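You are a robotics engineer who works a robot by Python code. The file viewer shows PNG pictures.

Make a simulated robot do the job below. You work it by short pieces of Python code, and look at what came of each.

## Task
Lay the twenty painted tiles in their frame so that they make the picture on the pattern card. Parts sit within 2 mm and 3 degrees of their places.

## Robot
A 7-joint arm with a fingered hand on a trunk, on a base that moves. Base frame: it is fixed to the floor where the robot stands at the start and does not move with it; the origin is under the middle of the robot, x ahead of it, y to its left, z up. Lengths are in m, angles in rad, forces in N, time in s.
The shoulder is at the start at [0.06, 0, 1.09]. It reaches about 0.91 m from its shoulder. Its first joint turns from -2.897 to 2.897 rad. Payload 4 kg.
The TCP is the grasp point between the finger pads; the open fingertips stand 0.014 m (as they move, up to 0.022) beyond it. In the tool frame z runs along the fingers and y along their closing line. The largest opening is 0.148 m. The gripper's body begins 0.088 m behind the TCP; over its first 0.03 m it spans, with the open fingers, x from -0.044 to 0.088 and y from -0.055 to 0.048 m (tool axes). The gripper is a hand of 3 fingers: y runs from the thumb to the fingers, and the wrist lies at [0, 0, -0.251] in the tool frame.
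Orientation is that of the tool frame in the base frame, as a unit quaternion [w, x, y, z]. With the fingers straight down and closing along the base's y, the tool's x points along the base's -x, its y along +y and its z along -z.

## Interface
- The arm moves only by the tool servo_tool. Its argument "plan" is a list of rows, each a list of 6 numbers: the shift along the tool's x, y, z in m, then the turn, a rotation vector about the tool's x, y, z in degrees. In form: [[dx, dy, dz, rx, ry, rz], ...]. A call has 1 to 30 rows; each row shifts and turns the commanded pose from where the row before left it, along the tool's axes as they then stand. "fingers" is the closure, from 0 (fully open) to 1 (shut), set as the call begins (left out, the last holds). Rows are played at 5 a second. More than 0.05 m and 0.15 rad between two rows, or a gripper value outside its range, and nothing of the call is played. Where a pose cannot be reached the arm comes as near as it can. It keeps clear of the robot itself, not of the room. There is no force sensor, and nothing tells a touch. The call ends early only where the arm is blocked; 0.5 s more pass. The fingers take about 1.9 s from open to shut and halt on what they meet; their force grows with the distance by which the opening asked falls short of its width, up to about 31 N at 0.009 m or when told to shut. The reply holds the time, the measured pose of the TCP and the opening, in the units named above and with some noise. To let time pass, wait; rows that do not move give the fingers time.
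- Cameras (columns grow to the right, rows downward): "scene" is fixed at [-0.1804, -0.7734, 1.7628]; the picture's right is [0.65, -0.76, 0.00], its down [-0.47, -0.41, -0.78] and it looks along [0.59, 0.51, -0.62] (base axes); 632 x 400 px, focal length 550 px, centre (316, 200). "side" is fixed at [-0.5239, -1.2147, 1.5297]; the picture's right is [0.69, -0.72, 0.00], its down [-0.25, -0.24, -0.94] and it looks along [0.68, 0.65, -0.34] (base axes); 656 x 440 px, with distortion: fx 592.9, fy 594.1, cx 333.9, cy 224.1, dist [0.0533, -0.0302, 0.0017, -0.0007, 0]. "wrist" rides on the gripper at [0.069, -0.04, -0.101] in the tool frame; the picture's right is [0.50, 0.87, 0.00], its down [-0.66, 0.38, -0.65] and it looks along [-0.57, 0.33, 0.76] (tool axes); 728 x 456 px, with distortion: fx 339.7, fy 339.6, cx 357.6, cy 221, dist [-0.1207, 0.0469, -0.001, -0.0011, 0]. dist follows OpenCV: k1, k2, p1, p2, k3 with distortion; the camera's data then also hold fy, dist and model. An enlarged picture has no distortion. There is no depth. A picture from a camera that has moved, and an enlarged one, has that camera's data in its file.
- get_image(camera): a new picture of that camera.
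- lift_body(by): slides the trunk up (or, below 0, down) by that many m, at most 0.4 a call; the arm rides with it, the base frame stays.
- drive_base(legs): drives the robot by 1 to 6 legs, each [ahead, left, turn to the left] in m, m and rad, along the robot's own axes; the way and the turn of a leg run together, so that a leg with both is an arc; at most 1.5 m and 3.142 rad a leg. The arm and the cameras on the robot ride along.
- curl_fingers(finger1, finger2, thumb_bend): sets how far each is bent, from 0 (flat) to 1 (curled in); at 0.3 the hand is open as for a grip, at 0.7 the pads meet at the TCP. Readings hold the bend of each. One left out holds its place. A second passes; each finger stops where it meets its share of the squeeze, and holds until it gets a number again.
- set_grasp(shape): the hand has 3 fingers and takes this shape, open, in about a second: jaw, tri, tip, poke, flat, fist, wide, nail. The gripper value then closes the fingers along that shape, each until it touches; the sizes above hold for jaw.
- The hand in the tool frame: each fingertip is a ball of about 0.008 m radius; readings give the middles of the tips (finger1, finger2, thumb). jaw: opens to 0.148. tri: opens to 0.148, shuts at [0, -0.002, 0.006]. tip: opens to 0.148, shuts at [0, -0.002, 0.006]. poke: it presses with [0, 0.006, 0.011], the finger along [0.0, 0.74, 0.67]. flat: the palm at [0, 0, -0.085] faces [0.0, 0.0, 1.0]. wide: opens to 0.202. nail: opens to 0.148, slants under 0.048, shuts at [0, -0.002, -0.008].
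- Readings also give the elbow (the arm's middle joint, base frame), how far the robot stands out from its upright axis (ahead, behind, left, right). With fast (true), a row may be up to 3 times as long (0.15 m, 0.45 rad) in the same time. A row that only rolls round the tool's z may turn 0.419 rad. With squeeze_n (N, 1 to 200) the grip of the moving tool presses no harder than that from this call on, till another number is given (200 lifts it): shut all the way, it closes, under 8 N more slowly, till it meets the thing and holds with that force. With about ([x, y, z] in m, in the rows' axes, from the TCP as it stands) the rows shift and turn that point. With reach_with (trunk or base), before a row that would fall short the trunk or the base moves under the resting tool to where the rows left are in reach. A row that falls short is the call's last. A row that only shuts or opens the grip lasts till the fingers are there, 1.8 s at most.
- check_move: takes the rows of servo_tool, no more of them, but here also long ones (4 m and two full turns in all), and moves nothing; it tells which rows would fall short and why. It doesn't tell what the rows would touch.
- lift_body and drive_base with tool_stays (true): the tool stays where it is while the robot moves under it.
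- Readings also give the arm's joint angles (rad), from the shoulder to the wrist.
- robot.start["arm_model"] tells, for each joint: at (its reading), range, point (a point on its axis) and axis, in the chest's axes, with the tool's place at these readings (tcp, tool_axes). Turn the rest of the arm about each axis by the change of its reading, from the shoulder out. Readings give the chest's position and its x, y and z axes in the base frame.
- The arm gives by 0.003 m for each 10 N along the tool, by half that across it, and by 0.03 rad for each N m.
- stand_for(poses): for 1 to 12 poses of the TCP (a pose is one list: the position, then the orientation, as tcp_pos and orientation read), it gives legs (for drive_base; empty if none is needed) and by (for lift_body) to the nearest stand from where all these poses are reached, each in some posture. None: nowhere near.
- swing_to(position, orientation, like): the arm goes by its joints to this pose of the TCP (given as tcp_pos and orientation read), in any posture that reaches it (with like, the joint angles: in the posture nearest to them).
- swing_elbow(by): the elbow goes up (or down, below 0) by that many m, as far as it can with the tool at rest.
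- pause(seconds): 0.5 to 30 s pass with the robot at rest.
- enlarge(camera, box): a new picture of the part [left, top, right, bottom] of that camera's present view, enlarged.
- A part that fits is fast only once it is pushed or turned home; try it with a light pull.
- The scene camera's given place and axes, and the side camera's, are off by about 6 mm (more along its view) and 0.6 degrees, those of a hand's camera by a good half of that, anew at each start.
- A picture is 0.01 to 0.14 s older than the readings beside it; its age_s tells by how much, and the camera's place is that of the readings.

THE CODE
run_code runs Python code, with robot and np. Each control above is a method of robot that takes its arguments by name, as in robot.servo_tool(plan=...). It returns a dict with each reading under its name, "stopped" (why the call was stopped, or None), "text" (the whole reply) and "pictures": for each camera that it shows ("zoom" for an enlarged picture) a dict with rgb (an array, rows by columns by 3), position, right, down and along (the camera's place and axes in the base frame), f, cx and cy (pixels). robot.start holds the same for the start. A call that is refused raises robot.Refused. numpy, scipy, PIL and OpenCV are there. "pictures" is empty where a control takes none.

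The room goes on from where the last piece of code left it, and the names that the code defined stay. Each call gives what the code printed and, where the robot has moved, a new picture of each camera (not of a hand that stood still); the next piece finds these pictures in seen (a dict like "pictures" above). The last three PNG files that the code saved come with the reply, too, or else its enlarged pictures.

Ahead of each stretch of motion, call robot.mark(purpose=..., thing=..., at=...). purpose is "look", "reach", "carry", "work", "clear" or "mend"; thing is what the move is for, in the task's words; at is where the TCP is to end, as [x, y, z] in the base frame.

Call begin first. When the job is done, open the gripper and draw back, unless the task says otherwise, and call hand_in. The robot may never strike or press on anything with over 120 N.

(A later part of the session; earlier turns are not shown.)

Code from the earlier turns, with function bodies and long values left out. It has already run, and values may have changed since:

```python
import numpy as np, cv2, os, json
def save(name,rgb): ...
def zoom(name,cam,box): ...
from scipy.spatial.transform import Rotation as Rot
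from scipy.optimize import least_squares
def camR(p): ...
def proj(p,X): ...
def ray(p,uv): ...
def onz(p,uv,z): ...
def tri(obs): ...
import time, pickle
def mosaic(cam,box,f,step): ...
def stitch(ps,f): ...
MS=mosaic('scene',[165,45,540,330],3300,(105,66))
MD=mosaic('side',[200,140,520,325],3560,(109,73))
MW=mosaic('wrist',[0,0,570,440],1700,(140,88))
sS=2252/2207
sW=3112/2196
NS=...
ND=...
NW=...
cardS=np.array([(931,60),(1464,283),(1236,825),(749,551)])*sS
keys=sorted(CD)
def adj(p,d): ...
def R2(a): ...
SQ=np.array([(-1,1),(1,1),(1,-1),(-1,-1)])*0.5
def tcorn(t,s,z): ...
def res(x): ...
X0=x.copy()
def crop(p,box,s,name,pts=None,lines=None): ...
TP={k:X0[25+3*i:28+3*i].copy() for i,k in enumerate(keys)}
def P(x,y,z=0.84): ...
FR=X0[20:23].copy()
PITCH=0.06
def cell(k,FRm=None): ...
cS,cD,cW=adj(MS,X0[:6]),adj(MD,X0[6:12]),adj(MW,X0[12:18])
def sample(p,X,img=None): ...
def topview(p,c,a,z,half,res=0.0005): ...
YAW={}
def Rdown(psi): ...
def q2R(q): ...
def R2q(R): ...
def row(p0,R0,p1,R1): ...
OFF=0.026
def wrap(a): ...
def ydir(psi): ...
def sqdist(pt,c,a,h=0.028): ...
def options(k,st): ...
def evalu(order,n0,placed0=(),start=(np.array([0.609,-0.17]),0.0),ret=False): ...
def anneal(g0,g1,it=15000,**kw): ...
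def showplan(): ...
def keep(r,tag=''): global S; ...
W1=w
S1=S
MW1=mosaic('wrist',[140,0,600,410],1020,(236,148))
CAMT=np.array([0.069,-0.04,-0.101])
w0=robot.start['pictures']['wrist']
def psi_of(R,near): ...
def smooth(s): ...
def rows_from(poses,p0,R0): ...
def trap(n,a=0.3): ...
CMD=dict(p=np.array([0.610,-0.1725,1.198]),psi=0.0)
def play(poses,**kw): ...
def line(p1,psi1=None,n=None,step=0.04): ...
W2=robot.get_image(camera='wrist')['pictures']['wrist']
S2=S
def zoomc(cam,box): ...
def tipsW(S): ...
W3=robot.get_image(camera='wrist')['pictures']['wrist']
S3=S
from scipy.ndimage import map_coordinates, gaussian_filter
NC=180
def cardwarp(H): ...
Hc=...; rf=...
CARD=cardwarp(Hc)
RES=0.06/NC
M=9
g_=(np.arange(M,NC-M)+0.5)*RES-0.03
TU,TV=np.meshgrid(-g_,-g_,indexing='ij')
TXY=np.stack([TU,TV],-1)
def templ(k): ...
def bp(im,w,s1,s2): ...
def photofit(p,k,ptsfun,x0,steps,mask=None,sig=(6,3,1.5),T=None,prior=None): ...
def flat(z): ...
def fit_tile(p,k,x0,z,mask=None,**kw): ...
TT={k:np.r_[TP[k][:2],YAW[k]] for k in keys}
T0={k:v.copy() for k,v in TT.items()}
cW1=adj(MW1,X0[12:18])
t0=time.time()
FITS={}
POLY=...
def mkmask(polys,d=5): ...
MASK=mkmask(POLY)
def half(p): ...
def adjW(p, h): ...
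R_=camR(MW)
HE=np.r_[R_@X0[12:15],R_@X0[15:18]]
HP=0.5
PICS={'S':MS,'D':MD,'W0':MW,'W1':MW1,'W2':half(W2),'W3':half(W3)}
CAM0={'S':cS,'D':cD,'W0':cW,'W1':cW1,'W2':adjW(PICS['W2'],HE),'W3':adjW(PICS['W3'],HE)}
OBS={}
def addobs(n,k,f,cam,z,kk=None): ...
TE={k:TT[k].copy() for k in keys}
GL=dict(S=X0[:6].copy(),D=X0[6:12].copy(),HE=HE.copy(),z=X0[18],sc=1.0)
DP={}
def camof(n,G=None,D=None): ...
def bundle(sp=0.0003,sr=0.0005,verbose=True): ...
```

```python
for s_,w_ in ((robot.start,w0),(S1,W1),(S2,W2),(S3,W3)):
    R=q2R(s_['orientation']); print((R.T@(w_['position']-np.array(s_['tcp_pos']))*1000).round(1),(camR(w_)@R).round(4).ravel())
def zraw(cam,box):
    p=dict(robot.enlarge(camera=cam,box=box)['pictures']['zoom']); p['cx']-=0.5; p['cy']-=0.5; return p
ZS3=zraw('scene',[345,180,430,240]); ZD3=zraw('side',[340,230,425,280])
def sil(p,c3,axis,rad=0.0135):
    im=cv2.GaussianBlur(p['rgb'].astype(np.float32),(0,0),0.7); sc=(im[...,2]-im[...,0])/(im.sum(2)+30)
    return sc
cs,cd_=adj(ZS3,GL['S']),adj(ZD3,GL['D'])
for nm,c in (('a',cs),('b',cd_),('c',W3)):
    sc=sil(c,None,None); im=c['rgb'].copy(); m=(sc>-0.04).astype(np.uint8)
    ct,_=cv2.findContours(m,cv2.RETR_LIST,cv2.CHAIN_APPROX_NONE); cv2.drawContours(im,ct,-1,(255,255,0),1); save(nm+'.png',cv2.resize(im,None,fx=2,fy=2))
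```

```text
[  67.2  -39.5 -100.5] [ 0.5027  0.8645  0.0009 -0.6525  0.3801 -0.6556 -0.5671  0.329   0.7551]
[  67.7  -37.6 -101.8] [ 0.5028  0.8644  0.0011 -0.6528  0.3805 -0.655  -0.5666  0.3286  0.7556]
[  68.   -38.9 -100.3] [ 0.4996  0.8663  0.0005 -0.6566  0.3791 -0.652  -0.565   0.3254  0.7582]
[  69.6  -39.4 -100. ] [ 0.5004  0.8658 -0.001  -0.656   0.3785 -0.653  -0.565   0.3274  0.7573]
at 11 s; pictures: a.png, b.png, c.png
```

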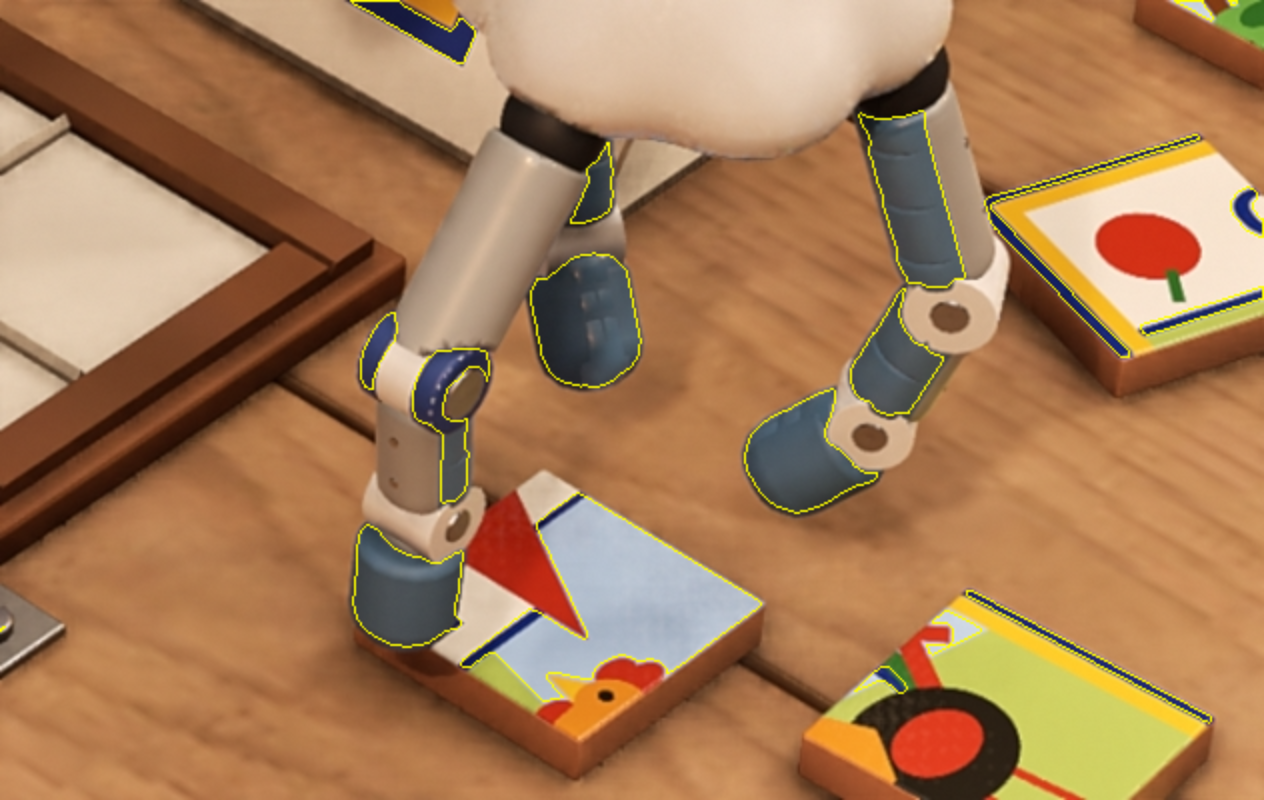

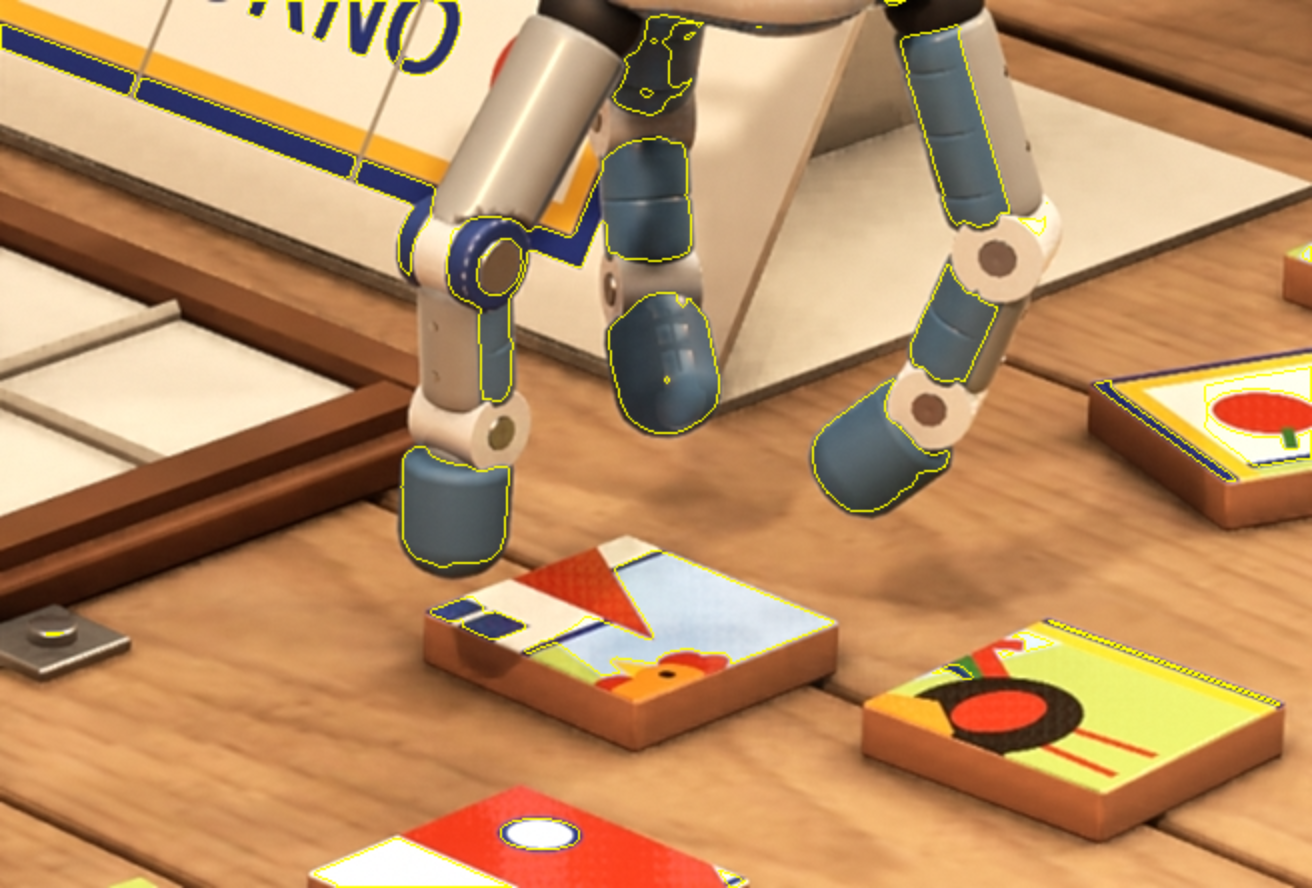

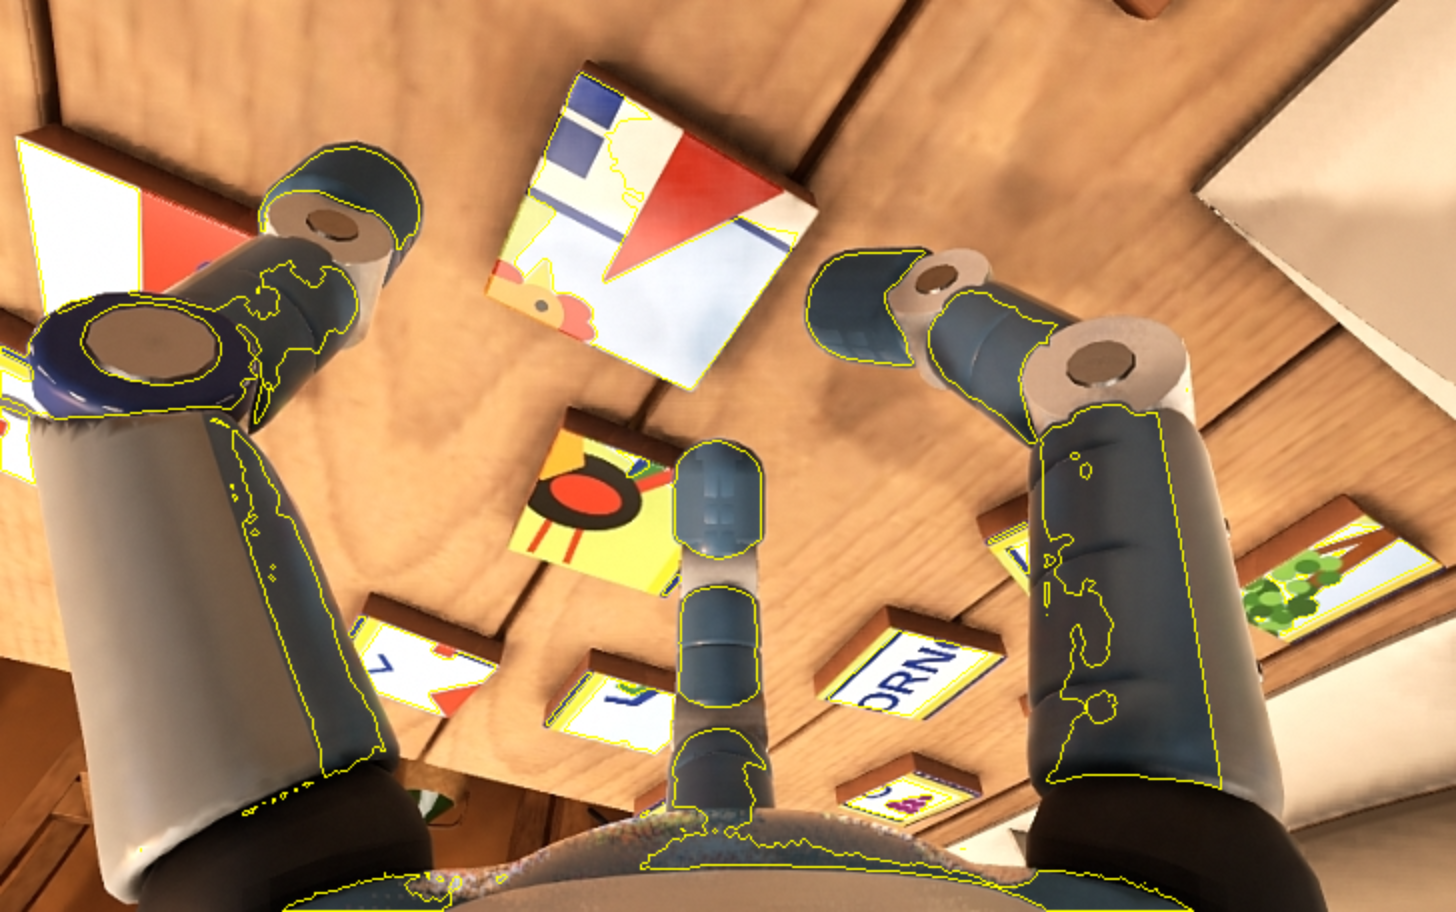

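```python
SIL={('S',2):[(353,560),(351,600),(360,628),(380,643),(405,649),(432,644),(452,630),(462,590)],
('S',0):[(530,310),(535,345),(548,374),(570,388),(597,389),(625,377),(642,352),(640,310)],
('S',1):[(810,397),(770,415),(747,440),(744,470),(760,497),(785,513),(812,513),(840,501)],
('D',2):[(400,480),(400,530),(410,560),(430,574),(455,578),(482,572),(502,555),(511,520),(512,485)],
('D',0):[(607,360),(612,400),(630,427),(665,437),(700,426),(719,398),(717,355)],
('D',1):[(860,395),(825,425),(810,455),(820,490),(845,512),(875,517),(905,502),(930,483)],
('W',2):[(262,200),(290,165),(325,144),(360,142),(398,160),(420,190),(422,220),(410,255)],
('W',0):[(900,247),(850,250),(820,268),(805,310),(815,342),(850,360),(890,365)],
('W',1):[(672,520),(672,480),(686,450),(716,438),(750,448),(765,480),(765,520)]}
MOUNT_R=np.array([[0.501,0.8654,0.0],[-0.6545,0.3789,-0.6542],[-0.5661,0.3277,0.7563]]); u,s_,vt=np.linalg.svd(MOUNT_R); MOUNT_R=u@vt
def toolpose(w):
    R=camR(w).T@MOUNT_R; return w['position']-R@CAMT,R
cams={'S':cs,'D':cd_,'W':camof('W3')}; RAYS=[]
for (n,fi),pts in SIL.items():
    c=cams[n]; pts=(np.array(pts)+0.5)/2-0.5; ce=pts.mean(0); im=cv2.GaussianBlur(c['rgb'].astype(np.float32),(0,0),0.6)[...,0]
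    for q in pts:
        d=(q-ce)/np.linalg.norm(q-ce); t=np.arange(-3,3.01,0.1); v=map_coordinates(im,[q[1]+t*d[1],q[0]+t*d[0]],order=3); q2=q+d*t[np.argmax(np.gradient(v))]
        RAYS.append((fi,c['position'],ray(c,q2)[0]))
pt,Rt=toolpose(W3); tips=np.array(S3['fingertips']); RAD=[np.array([.866,.5,0]),np.array([-.866,.5,0]),np.array([0,-1.,0])]
def sdf(X,c,ax,R,rho):
    v=X-c; h=v@ax; r=np.linalg.norm(v-h[:,None]*ax,axis=1); q=np.c_[r-(R-rho),h]; return np.linalg.norm(np.maximum(q,0),axis=1)+np.minimum(q.max(1),0)-rho
def rf(x):
    out=[]
    for fi,o_,d in RAYS:
        c=pt+Rt@x[4*fi:4*fi+3]; a=x[4*fi+3]; ax=Rt@(np.array([0,0,1.])*np.cos(a)-RAD[fi]*np.sin(a))
        X=o_+((c-o_)@d+np.linspace(-0.02,0.02,161))[:,None]*d; X=X[(X-c)@ax>-0.014]
        out.append(sdf(X,c,ax,x[12],x[13]).min()*1000 if len(X) else 0)
    return np.array(out)
x0=np.r_[tips[0],0.9,tips[1],0.9,tips[2],0,0.0105,0.008]
s=least_squares(rf,x0,x_scale=np.r_[np.tile([.001,.001,.001,.05],3),.001,.001],loss='soft_l1',f_scale=0.3); x=s.x; print(np.std(s.fun)); print('R,rho',x[12:]*1000)
for fi in range(3):
    a=x[4*fi+3]; print(fi,'centre',x[4*fi:4*fi+3]*1000,'reading',tips[fi]*1000,'tilt',np.degrees(a),'lowest z',(x[4*fi+2]+(x[12]-x[13])*abs(np.sin(a))+x[13])*1000)
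print(pt,S3['tcp_pos'],CMD)
```

```text
0.1833754746939833
R,rho [10.3085  8.5271]
0 centre [25.8697 14.8775  8.4895] reading [23.1 13.5  5.4] tilt 47.81263234349047 lowest z 18.336563992882677
1 centre [-24.4453  14.8313   8.4657] reading [-22.8  13.    5.7] tilt 47.346274775556935 lowest z 18.302998472465156
2 centre [  0.8604 -69.595    6.3229] reading [  0.2 -66.8   6.1] tilt -5.711349837789245 lowest z 15.027201681434333
[ 0.7464 -0.2103  0.866 ] [0.7458, -0.211, 0.8671] {'p': array([ 0.7474, -0.2093,  0.868 ]), 'psi': np.float64(-1.6392116727253148)}
at 11 s; pictures: none, as the robot has not moved
```

```python
ZTOP=GL['z']; ZTAB=ZTOP-0.0103
WN=[3]
def look():
    w=robot.get_image(camera='wrist')['pictures']['wrist']; WN[0]+=1; n='W%d'%WN[0]; PICS[n]=half(w); p,R=toolpose(w)
    CUR.update(n=n,p=p,R=R,psi=psi_of(R,CMD['psi'])); STATE[n]=dict(S=S,p=p,R=R)
    print(n,'tool-cmd mm',((p-CMD['p'])*1000).round(1),'deg',np.degrees(Rot.from_matrix(R@Rdown(CMD['psi']).T).as_rotvec()).round(2),'tcp-tool',((np.array(S['tcp_pos'])-p)*1000).round(1))
    return n
CUR={}; STATE={}
def play(poses,base=None,**kw):
    p0,R0=(CMD['p'],Rdown(CMD['psi'])) if base is None else base
    rows=rows_from([(p,Rdown(a)) for p,a in poses],p0,R0)
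    r=keep(robot.servo_tool(plan=rows,**kw),'servo'); CMD['p']=np.array(poses[-1][0],float); CMD['psi']=poses[-1][1]
    S['cmd']=(CMD['p'].copy(),CMD['psi'])
    print('t',r['time_s'],'rows',len(rows),'stopped',r['stopped'],'q',r['joint angles'],'trunk',r['trunk travel left (down, up)'][1],'tips',r['fingertips'])
    if r['stopped'] or 'short' in r['text']: print(r['text'])
    return r
n=look(); k=(1,3)
t=TE[k]; psi=CMD['psi']+wrap(t[2]-np.pi/2-CMD['psi']); g=np.r_[t[:2]+OFF*ydir(psi),ZTAB+0.0165]; print(t,g,np.degrees(psi))
CMD.update(p=CUR['p'].copy(),psi=CUR['psi'])
poses=[(np.r_[g[:2],g[2]+dz],psi) for dz in (0.020,0.008,0.002,0)]
r=play(poses,base=(CUR['p'],CUR['R'])); n=look()
def views(c3,half_=0.07):
    out=[]
    for cam,nn in (('scene','S'),('side','D')):
        p=adj(robot.start['pictures'][cam],GL[nn]); u,v=proj(p,c3)[0]; d=np.linalg.norm(c3-p['position']); w=half_*p['f']/d
        H,W=p['rgb'].shape[:2]; z=zraw(cam,[int(u-w),int(v-w*H/W),int(u+w),int(v+w*H/W)]); out.append(adj(z,GL[nn]))
    return out
a,b=views(np.r_[t[:2],0.835],0.09); crop(a,(0,0,632,400),2,'a.png'); crop(b,(0,0,656,440),2,'b.png')
```

```text
W4 tool-cmd mm [-1.1 -0.9 -2. ] deg [ 0.03  0.23 -0.09] tcp-tool [-0.6 -0.7  1.1]
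[ 0.7267 -0.2075 -0.0751] [ 0.7526 -0.2094  0.834 ] -94.30027552287328
t 11.6 rows 4 stopped None q [-0.112, 0.955, -0.569, 1.705, 0.742, 0.707, -0.773] trunk 0.01 tips [[0.0231, 0.0135, 0.0054], [-0.0228, 0.013, 0.0057], [0.0002, -0.0668, 0.0061]]
W5 tool-cmd mm [-0.9 -1.   1.9] deg [-0.07 -0.08 -0.33] tcp-tool [ 0.3 -0.4 -0.3]
at 12 s; pictures: scene, wrist, side, a.png, b.png
```

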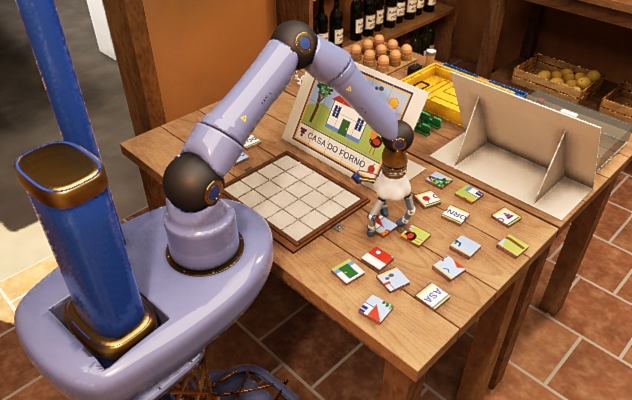

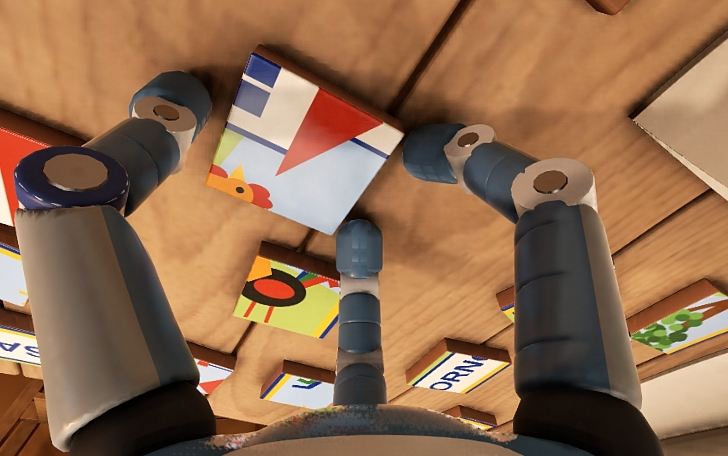

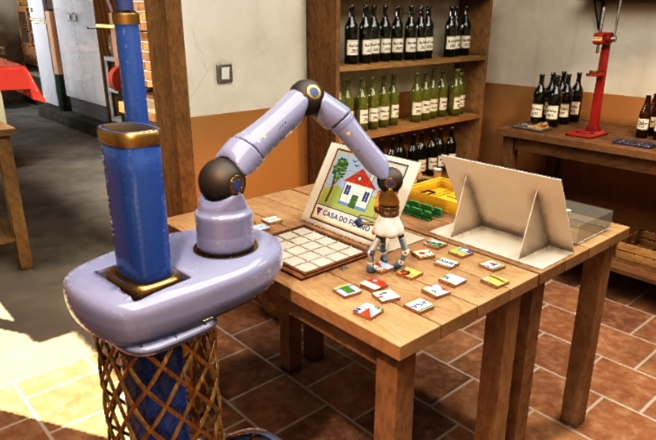

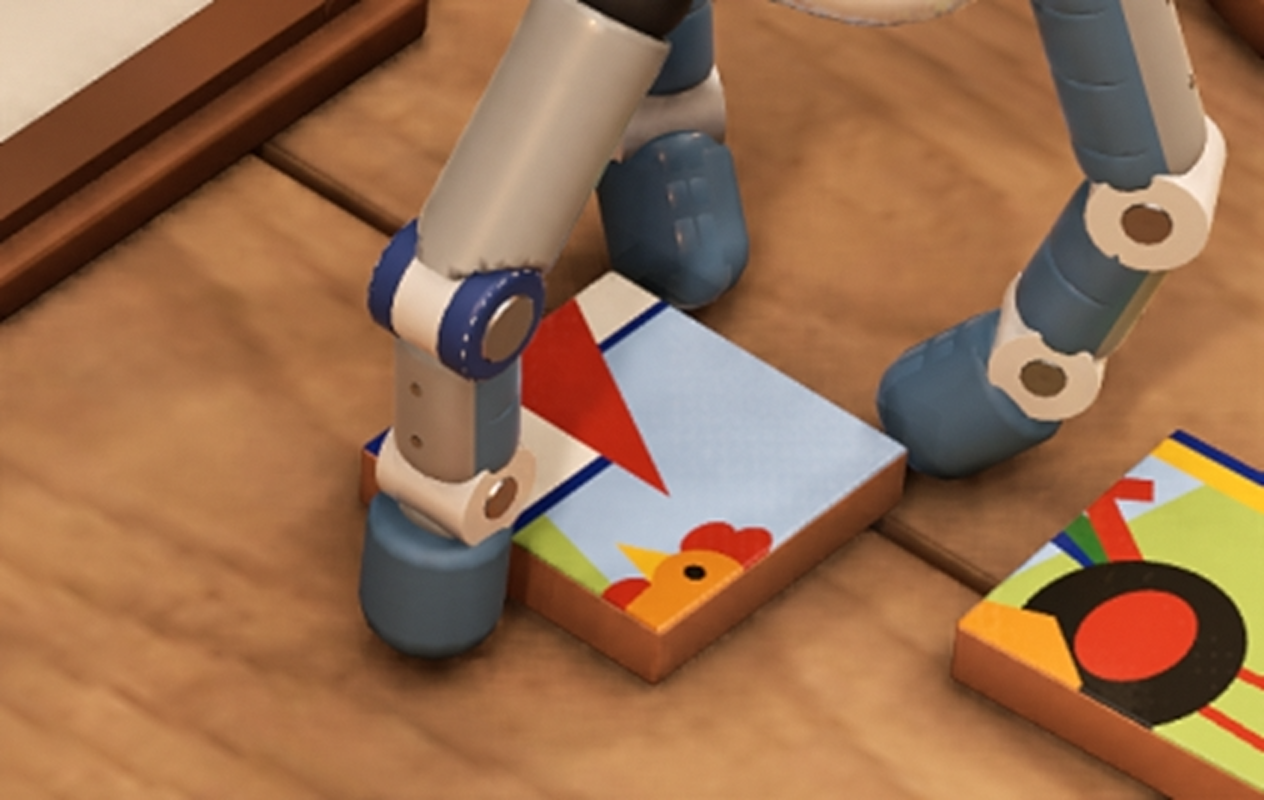

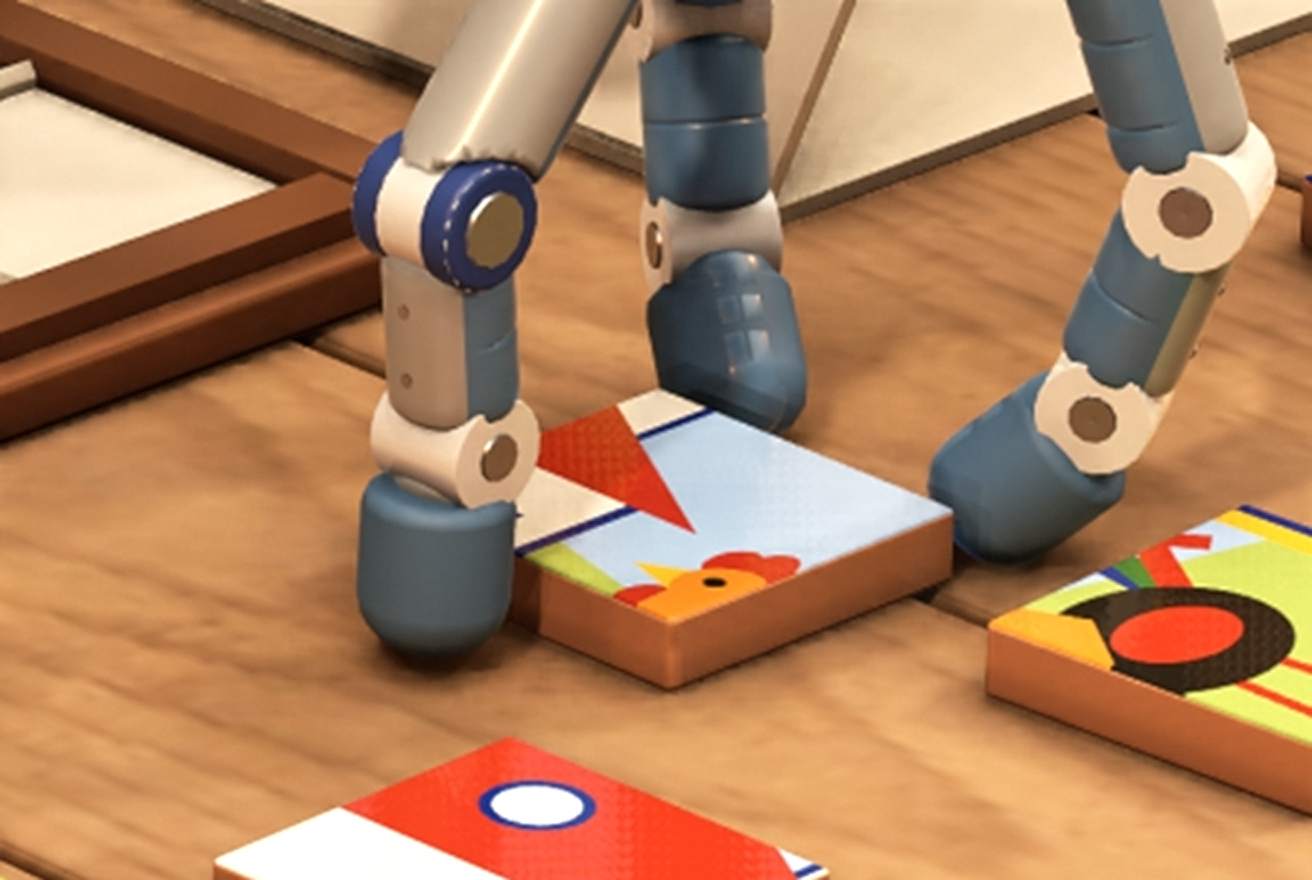

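```python
def addall(n,ks,mask=None,z=None,minvis=0.55,verbose=False):
    c=camof(n); mask=MASK if mask is None else mask
    for k in ks:
        uv=proj(c,np.r_[TE[k][:2],GL['z']])[0]; dd=np.r_[TE[k][:2],GL['z']]-c['position']
        if dd@c['along']<0.6*np.linalg.norm(dd) or np.linalg.norm(dd)>0.42 or not(0<uv[0]<728 and 0<uv[1]<456): continue
        f=fit_tile(c,k,TE[k],GL['z'],mask)
        if f:
            if verbose: print(n,k,np.round((f['x']-TE[k])*[1000,1000,57.3],1),round(f['fit'],2),round(f['vis'],2))
            if f['fit']>0.8 and f['vis']>minvis: addobs(n,k,f,c,GL['z'])
addall('W5',keys,verbose=True)
bundle(sp=0.001,sr=0.002)
```

```text
W5 (1, 0) [ 4.9 -2.7  0.2] 0.85 0.84
W5 (1, 3) [-0.4 -1.9 -0.2] 0.83 1.0
W5 (1, 4) [ 0.2 -5.8 -0.5] 0.89 0.77
W5 (2, 4) [-0.1 -3.5 -0.3] 0.83 0.89
W5 (3, 1) [-0.8 -0.8  0.6] 0.11 0.32
W5 (3, 3) [ 2.4 -4.6  0.1] 0.87 1.0
rms 0.4613766338902235 max 3.5471481763175916
{'S': array([-0.0006, -0.002 ,  0.0002, -0.0014,  0.0039,  0.0067]), 'D': array([-0.0018,  0.0021, -0.0019,  0.0002, -0.0073, -0.0006]), 'HE': array([-0.0005,  0.0022,  0.0008,  0.0033,  0.0027,  0.0004]), 'z': np.float64(0.8280627513067877), 'sc': np.float64(0.9998081686226867)}
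sd HE,z,sc [0.7452 1.5767 1.6002 1.3413 1.8283 1.8229 2.2489 1.9574]
W0 [0.13 0.09 0.06 1.58 0.45 0.3 ] 9
W1 [-0.11 -0.57 -0.04  1.9   0.08 -0.47] 9
W2 [ 0.24  0.75  0.38  0.5  -0.19  0.21] 2
W3 [-0.4  -0.79  0.16 -0.53  1.52 -0.  ] 6
W5 [ 0.28  0.47 -0.49  1.88  3.16  0.31] 5
at 12 s; pictures: none, as the robot has not moved
```

```python
def fit6(p,k,x0,z,mask=None,**kw):
    def pf(x):
        R=Rot.from_rotvec([x[4],x[5],0]).as_matrix(); L=np.dstack([TXY@R2(x[2]).T,np.zeros(TXY.shape[:2])])
        return L@R.T+np.array([x[0],x[1],x[3]])
    f=photofit(p,k,pf,np.r_[x0[:3],z,0,0] if len(x0)==3 else x0,np.array([3e-4,3e-4,0.01,5e-4,0.02,0.02]),mask,**kw)
    if f: f['pf']=pf
    return f
def corn6(x,s=0.044):
    R=Rot.from_rotvec([x[4],x[5],0]).as_matrix(); return np.c_[(SQ*s)@R2(x[2]).T,np.zeros(4)]@R.T+np.array([x[0],x[1],x[3]])
for n in ('W2','W3','W5'):
    c=adjW(PICS[n],GL['HE'])
    for k in [(1,3),(2,4),(3,3),(1,0),(1,4)]:
        if (n,k) not in OBS: continue
        f=fit6(c,k,TE[k],GL['z'],MASK if n!='W2' else None)
        if f: print(n,k,np.round((f['x']-np.r_[TE[k],GL['z'],0,0])*[1000,1000,57.3,1000,57.3,57.3],1),round(f['fit'],2))
n=look(); c=adjW(PICS[n],GL['HE']); print(PICS[n]['age_s'])
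crop(c,(150,0,550,300),3,'a.png',lines=[tcorn(TE[(1,3)],0.056,GL['z'])[[0,1,2,3,0]]])
```

```text
W2 (1, 3) [-1.6 -1.  -0.   0.9 -0.1  0.2] 0.98
W3 (1, 3) [ 0.6  1.1  0.   0.3 -0.  -0. ] 0.96
W3 (2, 4) [ 0.4  2.1  0.2  1.   0.4 -0. ] 0.98
W3 (3, 3) [ 1.6 -0.1 -0.2 -0.8 -0.2 -0.3] 0.94
W3 (1, 0) [ 3.2  0.2 -0.1 -0.9 -0.1 -0.3] 0.94
W3 (1, 4) [ 1.3 -0.6  0.3 -1.1  0.6 -1.1] 0.91
W5 (1, 3) [ 0.   0.3 -0.1  2.1 -0.2  0. ] 0.94
W5 (2, 4) [-0.3  1.  -0.   2.4  0.2  0.1] 0.98
W5 (3, 3) [ 0.3 -0.7 -0.2  1.4 -0.1  0. ] 0.93
W5 (1, 0) [-0.2 -0.3 -0.   1.7 -0.   0.2] 0.93
W5 (1, 4) [-0.2 -0.   0.2  1.6  0.3 -0.4] 0.92
W6 tool-cmd mm [-0.9 -1.   1.9] deg [-0.07 -0.08 -0.33] tcp-tool [ 0.3 -0.4 -0.3]
0.042
at 12 s; pictures: a.png
```

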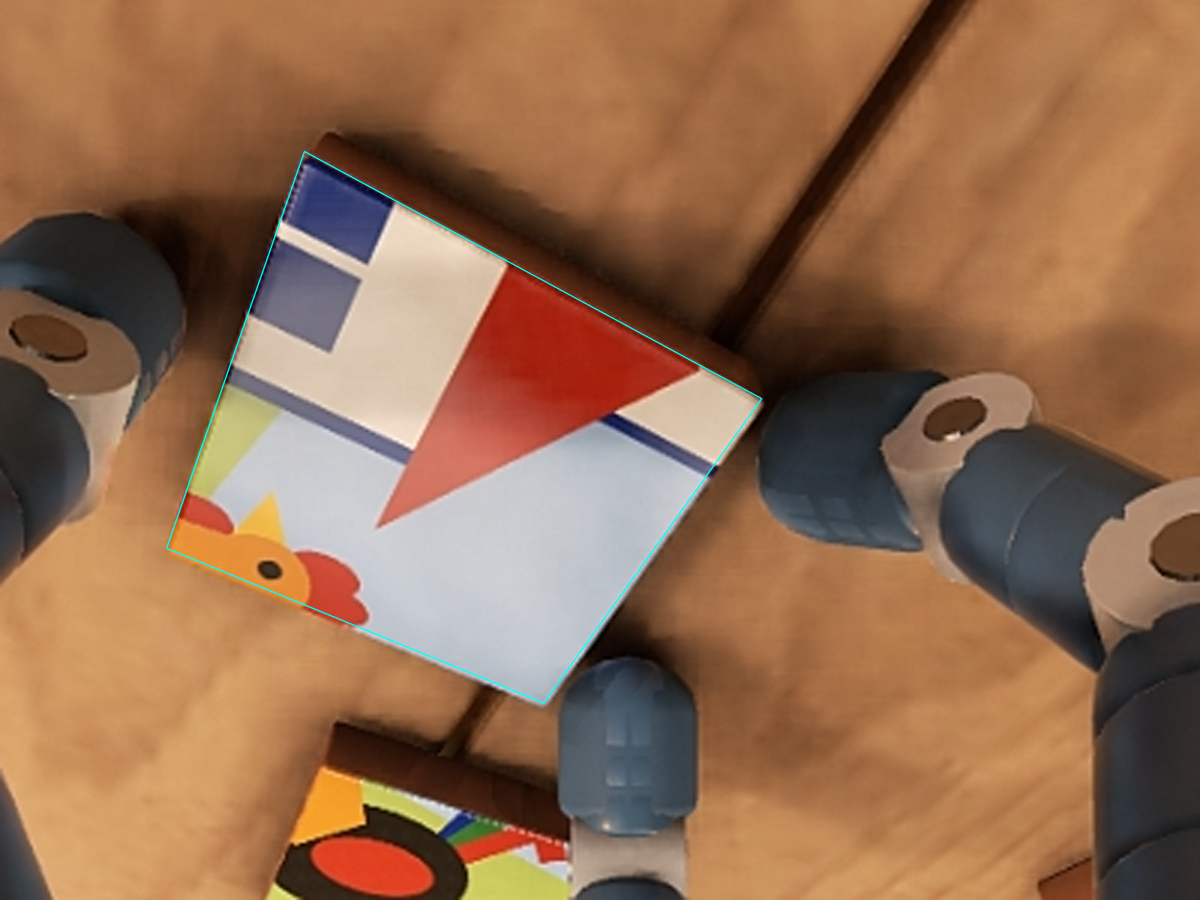

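```python
r=keep(robot.curl_fingers(finger1=0.63,finger2=0.63,thumb_bend=0.45),'curl'); print(r['time_s'],r['bend'],r['fingertips'],r['width'])
n=look(); c=adjW(PICS[n],GL['HE'])
f=fit6(c,(1,3),TE[(1,3)],GL['z']+0.002,MASK); print(np.round((f['x']-np.r_[TE[(1,3)],GL['z'],0,0])*[1000,1000,57.3,1000,57.3,57.3],1),f['fit'])
def intool(n,x):
    p,R=STATE[n]['p'],STATE[n]['R']; C=(corn6(x,0.056)-p)@R; return C
print(intool(n,f['x'])*1000)
a,b=views(np.r_[t[:2],0.835],0.09); crop(a,(0,0,632,400),2,'a.png'); crop(b,(0,0,656,440),2,'b.png')
```

```text
12.9 [0.63, 0.63, 0.45] [[0.0169, 0.0108, 0.006], [-0.0181, 0.0109, 0.0056], [-0.0001, -0.0577, 0.0051]] 0.0545
W7 tool-cmd mm [-1.1 -1.2  1.8] deg [-0.09 -0.12 -0.32] tcp-tool [ 0.2 -0.3 -0.3]
[ 2.7 -0.5 -0.3  2.  -1.1  1. ] 0.8604423
[[ 28.69   -51.2166   5.6871]
 [ 28.709    4.7746   6.6789]
 [-27.2811   4.8121   5.6286]
 [-27.3001 -51.1791   4.6368]]
at 13 s; pictures: scene, wrist, side, a.png, b.png
```

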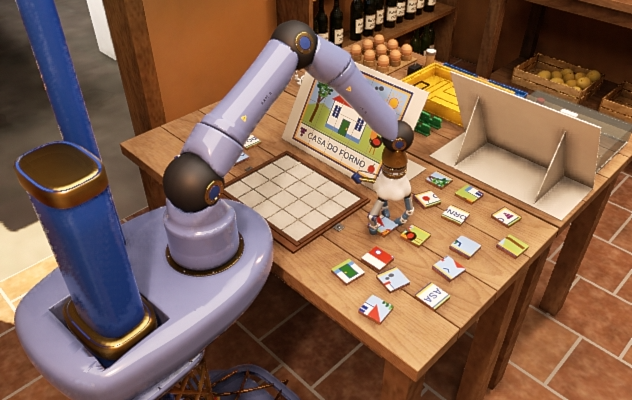

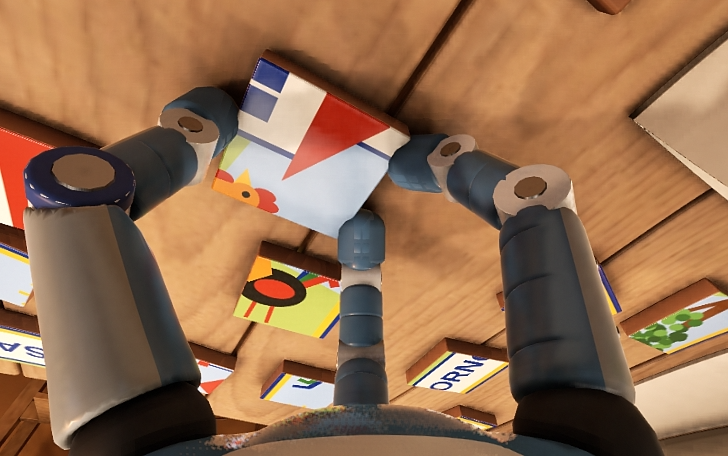

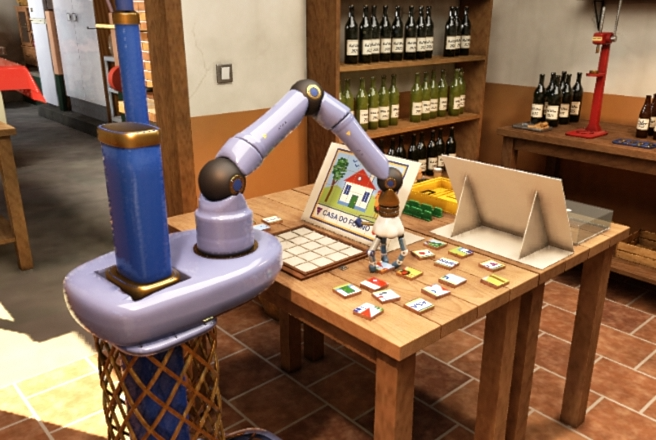

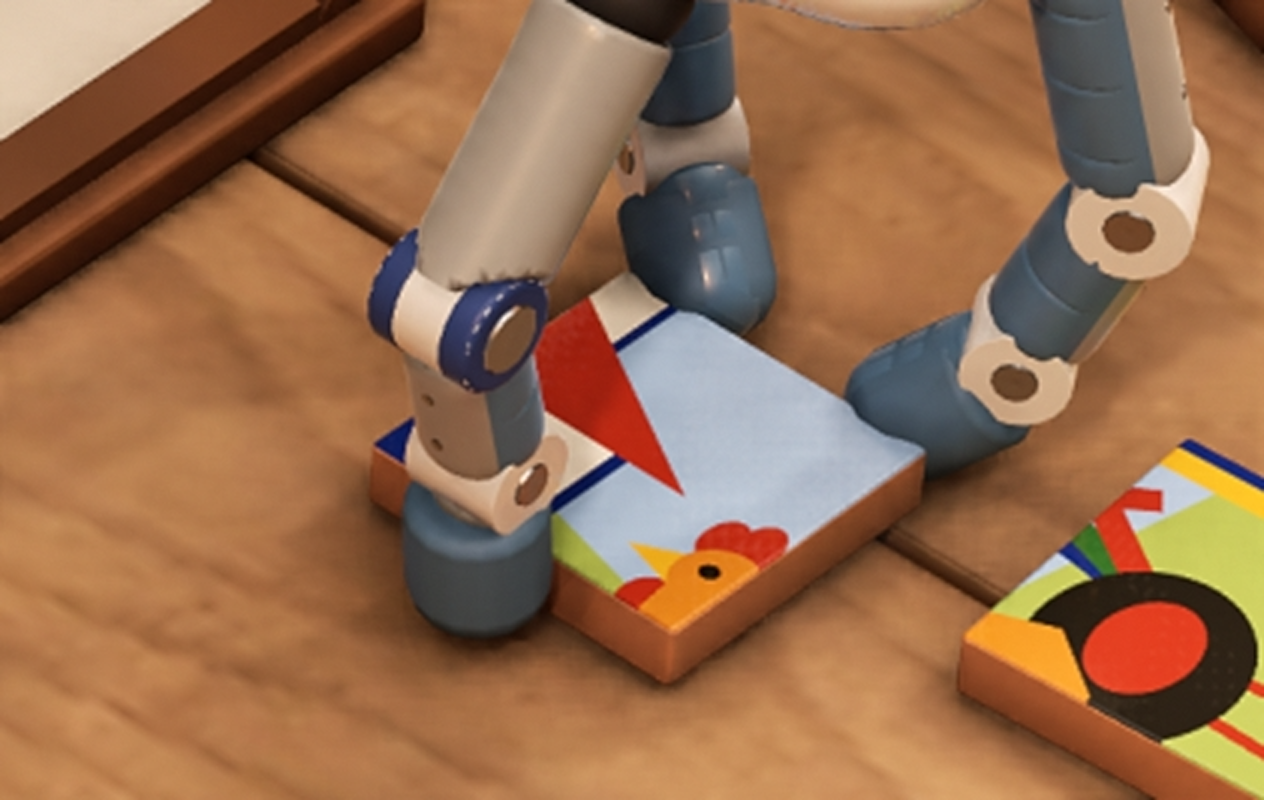

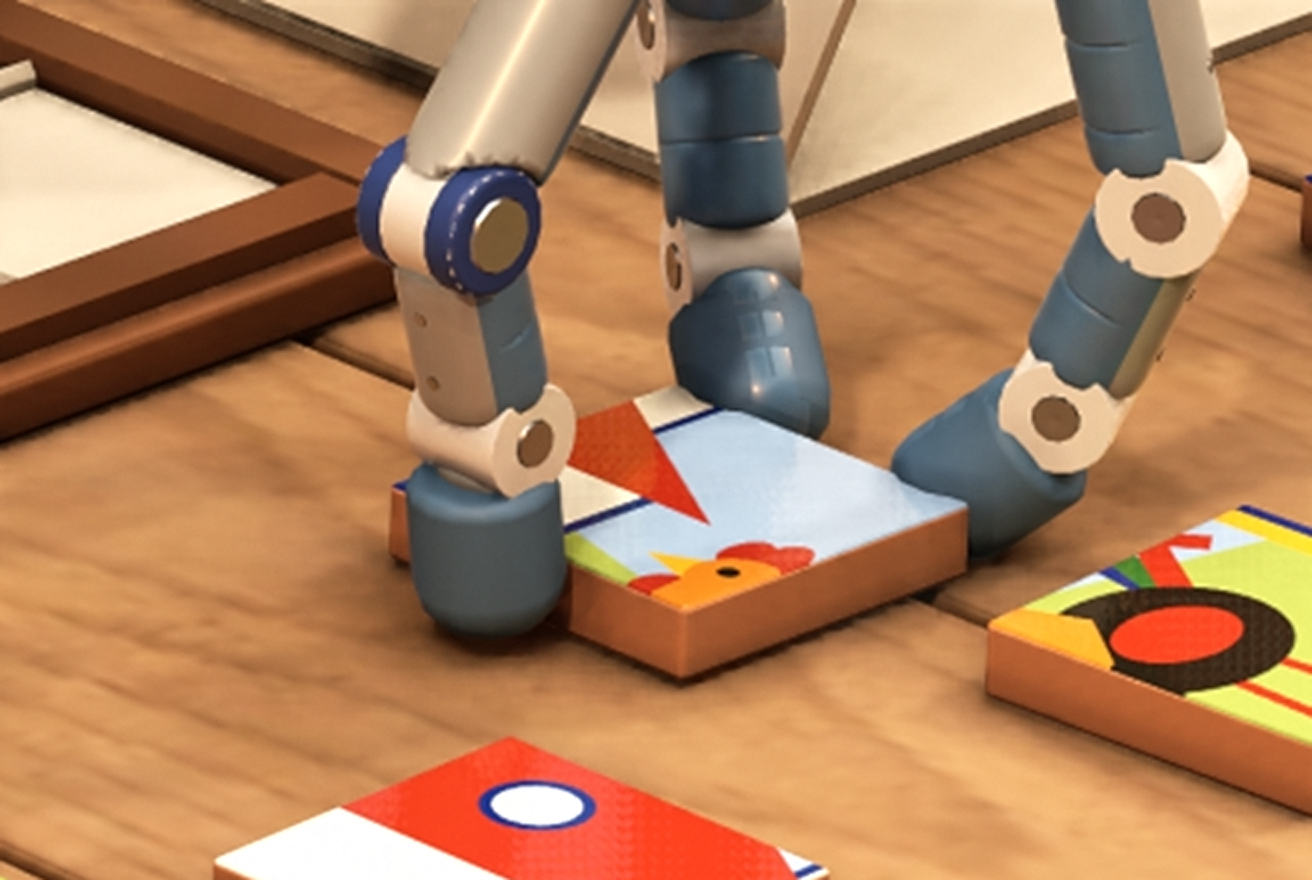

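```python
# frame pose in the refined world
def rf(x):
    r=[]
    for n,Nn,sc in (('S',NS,sS),('D',ND,1),('W0',NW,sW)):
        c=camof(n)
        for (i,j),v in Nn.items(): r+=list(proj(c,np.r_[x[:2]+R2(x[2])@np.array([(i-2)*PITCH,(2.5-j)*PITCH]),x[3]])[0]-np.array(v)*sc)
    return np.array(r)
s=least_squares(rf,np.r_[FR,0.83]); print(s.x,np.std(s.fun),GL['z']); FR=s.x[:3].copy(); FA=FR[2]
def profile(n,ramp=3.0):
    i=np.arange(n)+0.5; v=np.minimum(1,np.minimum(i,n-i)/ramp); v=np.sin(v*np.pi/2); return np.cumsum(v)/v.sum()
def arc(p1,psi1,zc,up=(0.008,0.022),via=None):
    p0=CMD['p'].copy(); a0=CMD['psi']; p1=np.array(p1,float)
    out=[(p0+[0,0,u],a0) for u in up]; zs=out[-1][0][2] if up else p0[2]
    c=(p0[:2]+p1[:2])/2 if via is None else 2*np.array(via)-(p0[:2]+p1[:2])/2
    tt=np.linspace(0,1,200)[:,None]; cur=(1-tt)**2*p0[:2]+2*tt*(1-tt)*c+tt**2*p1[:2]; L=np.r_[0,np.cumsum(np.linalg.norm(np.diff(cur,axis=0),axis=1))]+np.linspace(0,1e-9,200)
    n=4
    while True:
        s=profile(n); ds=np.diff(np.r_[0,s]).max()
        if ds*L[-1]<=0.046 and ds*abs(psi1-a0)<=0.145: break
        n+=1
    for i,u in enumerate(s):
        xy=[np.interp(u*L[-1],L,cur[:,j]) for j in (0,1)]
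        w1=np.sin(min(1,(i+1)/3)*np.pi/2); w2=smooth(min(1,(n-1-i)/4))
        z=(zs+(zc-zs)*w1)*w2+p1[2]*(1-w2); out.append((np.r_[xy,z],a0+(psi1-a0)*u))
    return out
def go(poses,**kw):
    while len(poses)>30:
        r=play(poses[:2] if len(poses)<=32 else poses[:len(poses)-30],**kw); poses=poses[2:] if len(poses)<=32 else poses[len(poses)-30:]
        if r['stopped']: return r
    return play(poses,**kw)
k=(1,3); inh=np.array([0.0007,-0.0232,0]); psi=FA-np.pi/2
g=np.r_[cell(k),0.862]-Rdown(psi)@inh
robot.mark(purpose='carry',thing='tile with the rooster head',at=[float(g[0]),float(g[1]),0.843])
r=go(arc(g,psi,0.878)); n=look()
c=adjW(PICS[n],GL['HE']); ZW=zraw('wrist',[120,0,560,276]); save('a.png',cv2.resize(ZW['rgb'],None,fx=2,fy=2,interpolation=cv2.INTER_CUBIC))
```

```text
[ 0.6664  0.056  -0.072   0.8297] 1.8287755793560097 0.8280627513067877
t 15.2 rows 9 stopped None q [-0.62, 0.798, -0.607, 1.951, 0.756, 0.632, -0.405] trunk 0.01 tips [[0.0183, 0.0109, 0.0063], [-0.0164, 0.0122, 0.0062], [-0.0006, -0.0558, 0.0057]]
W8 tool-cmd mm [0.7 0.1 0.3] deg [-0.16 -0.16 -0.47] tcp-tool [-1.8  0.7 -0.2]
at 15 s; pictures: scene, wrist, side, a.png
```

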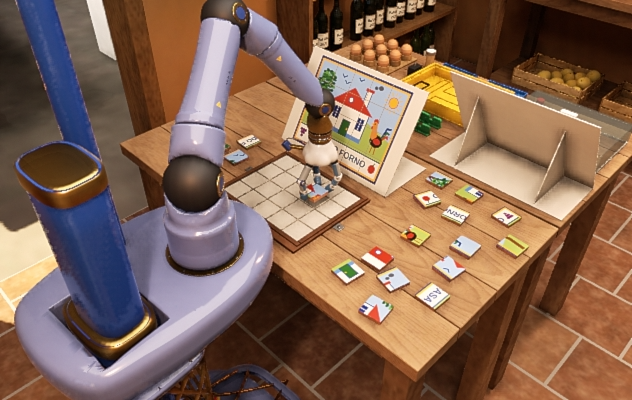

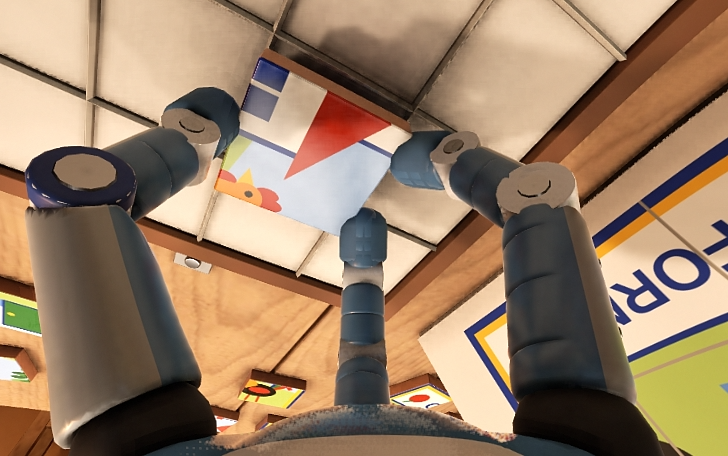

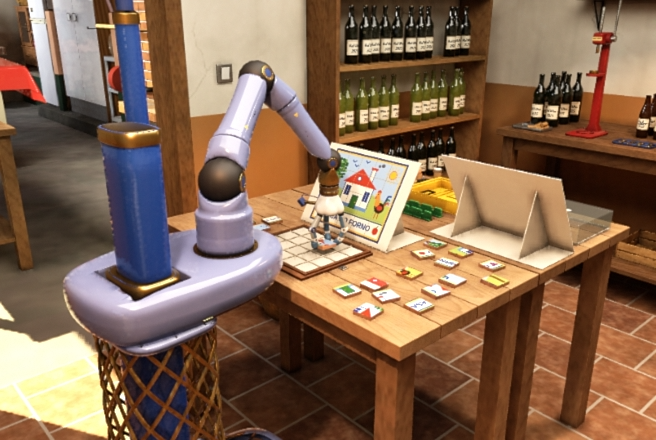

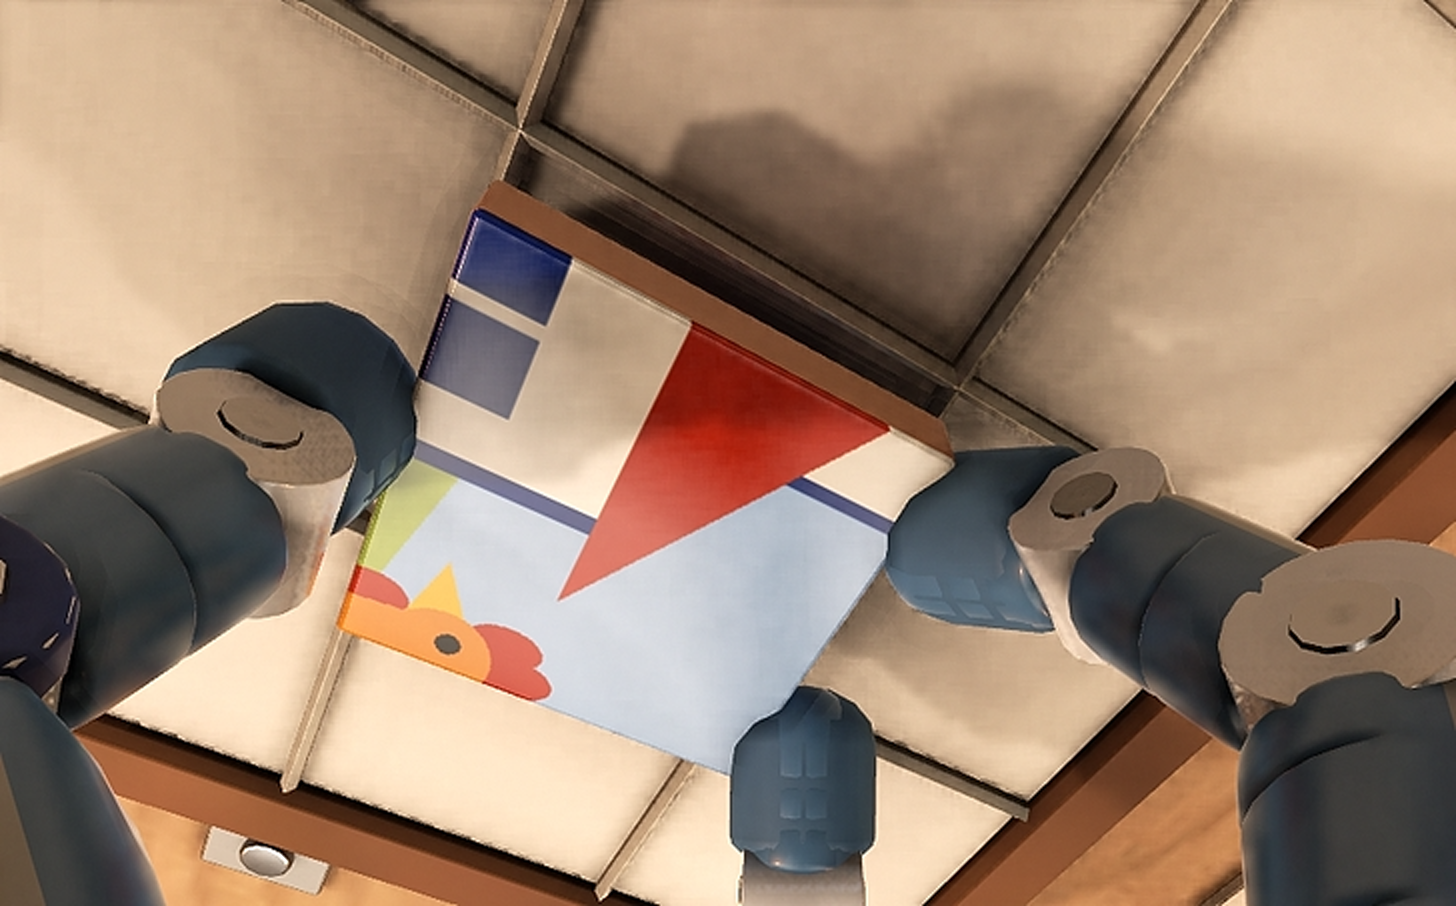

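```python
z1=zraw('wrist',[230,0,350,76]); z2=zraw('wrist',[160,190,330,296]); z3=zraw('wrist',[380,40,500,116])
for nm,z in zip('abc',(z1,z2,z3)): save(nm+'.png',cv2.resize(np.clip(255*(z['rgb']/255.)**0.7,0,255).astype(np.uint8),None,fx=1.5,fy=1.5,interpolation=cv2.INTER_CUBIC))
```

```text
at 15 s; pictures: a.png, b.png, c.png
```

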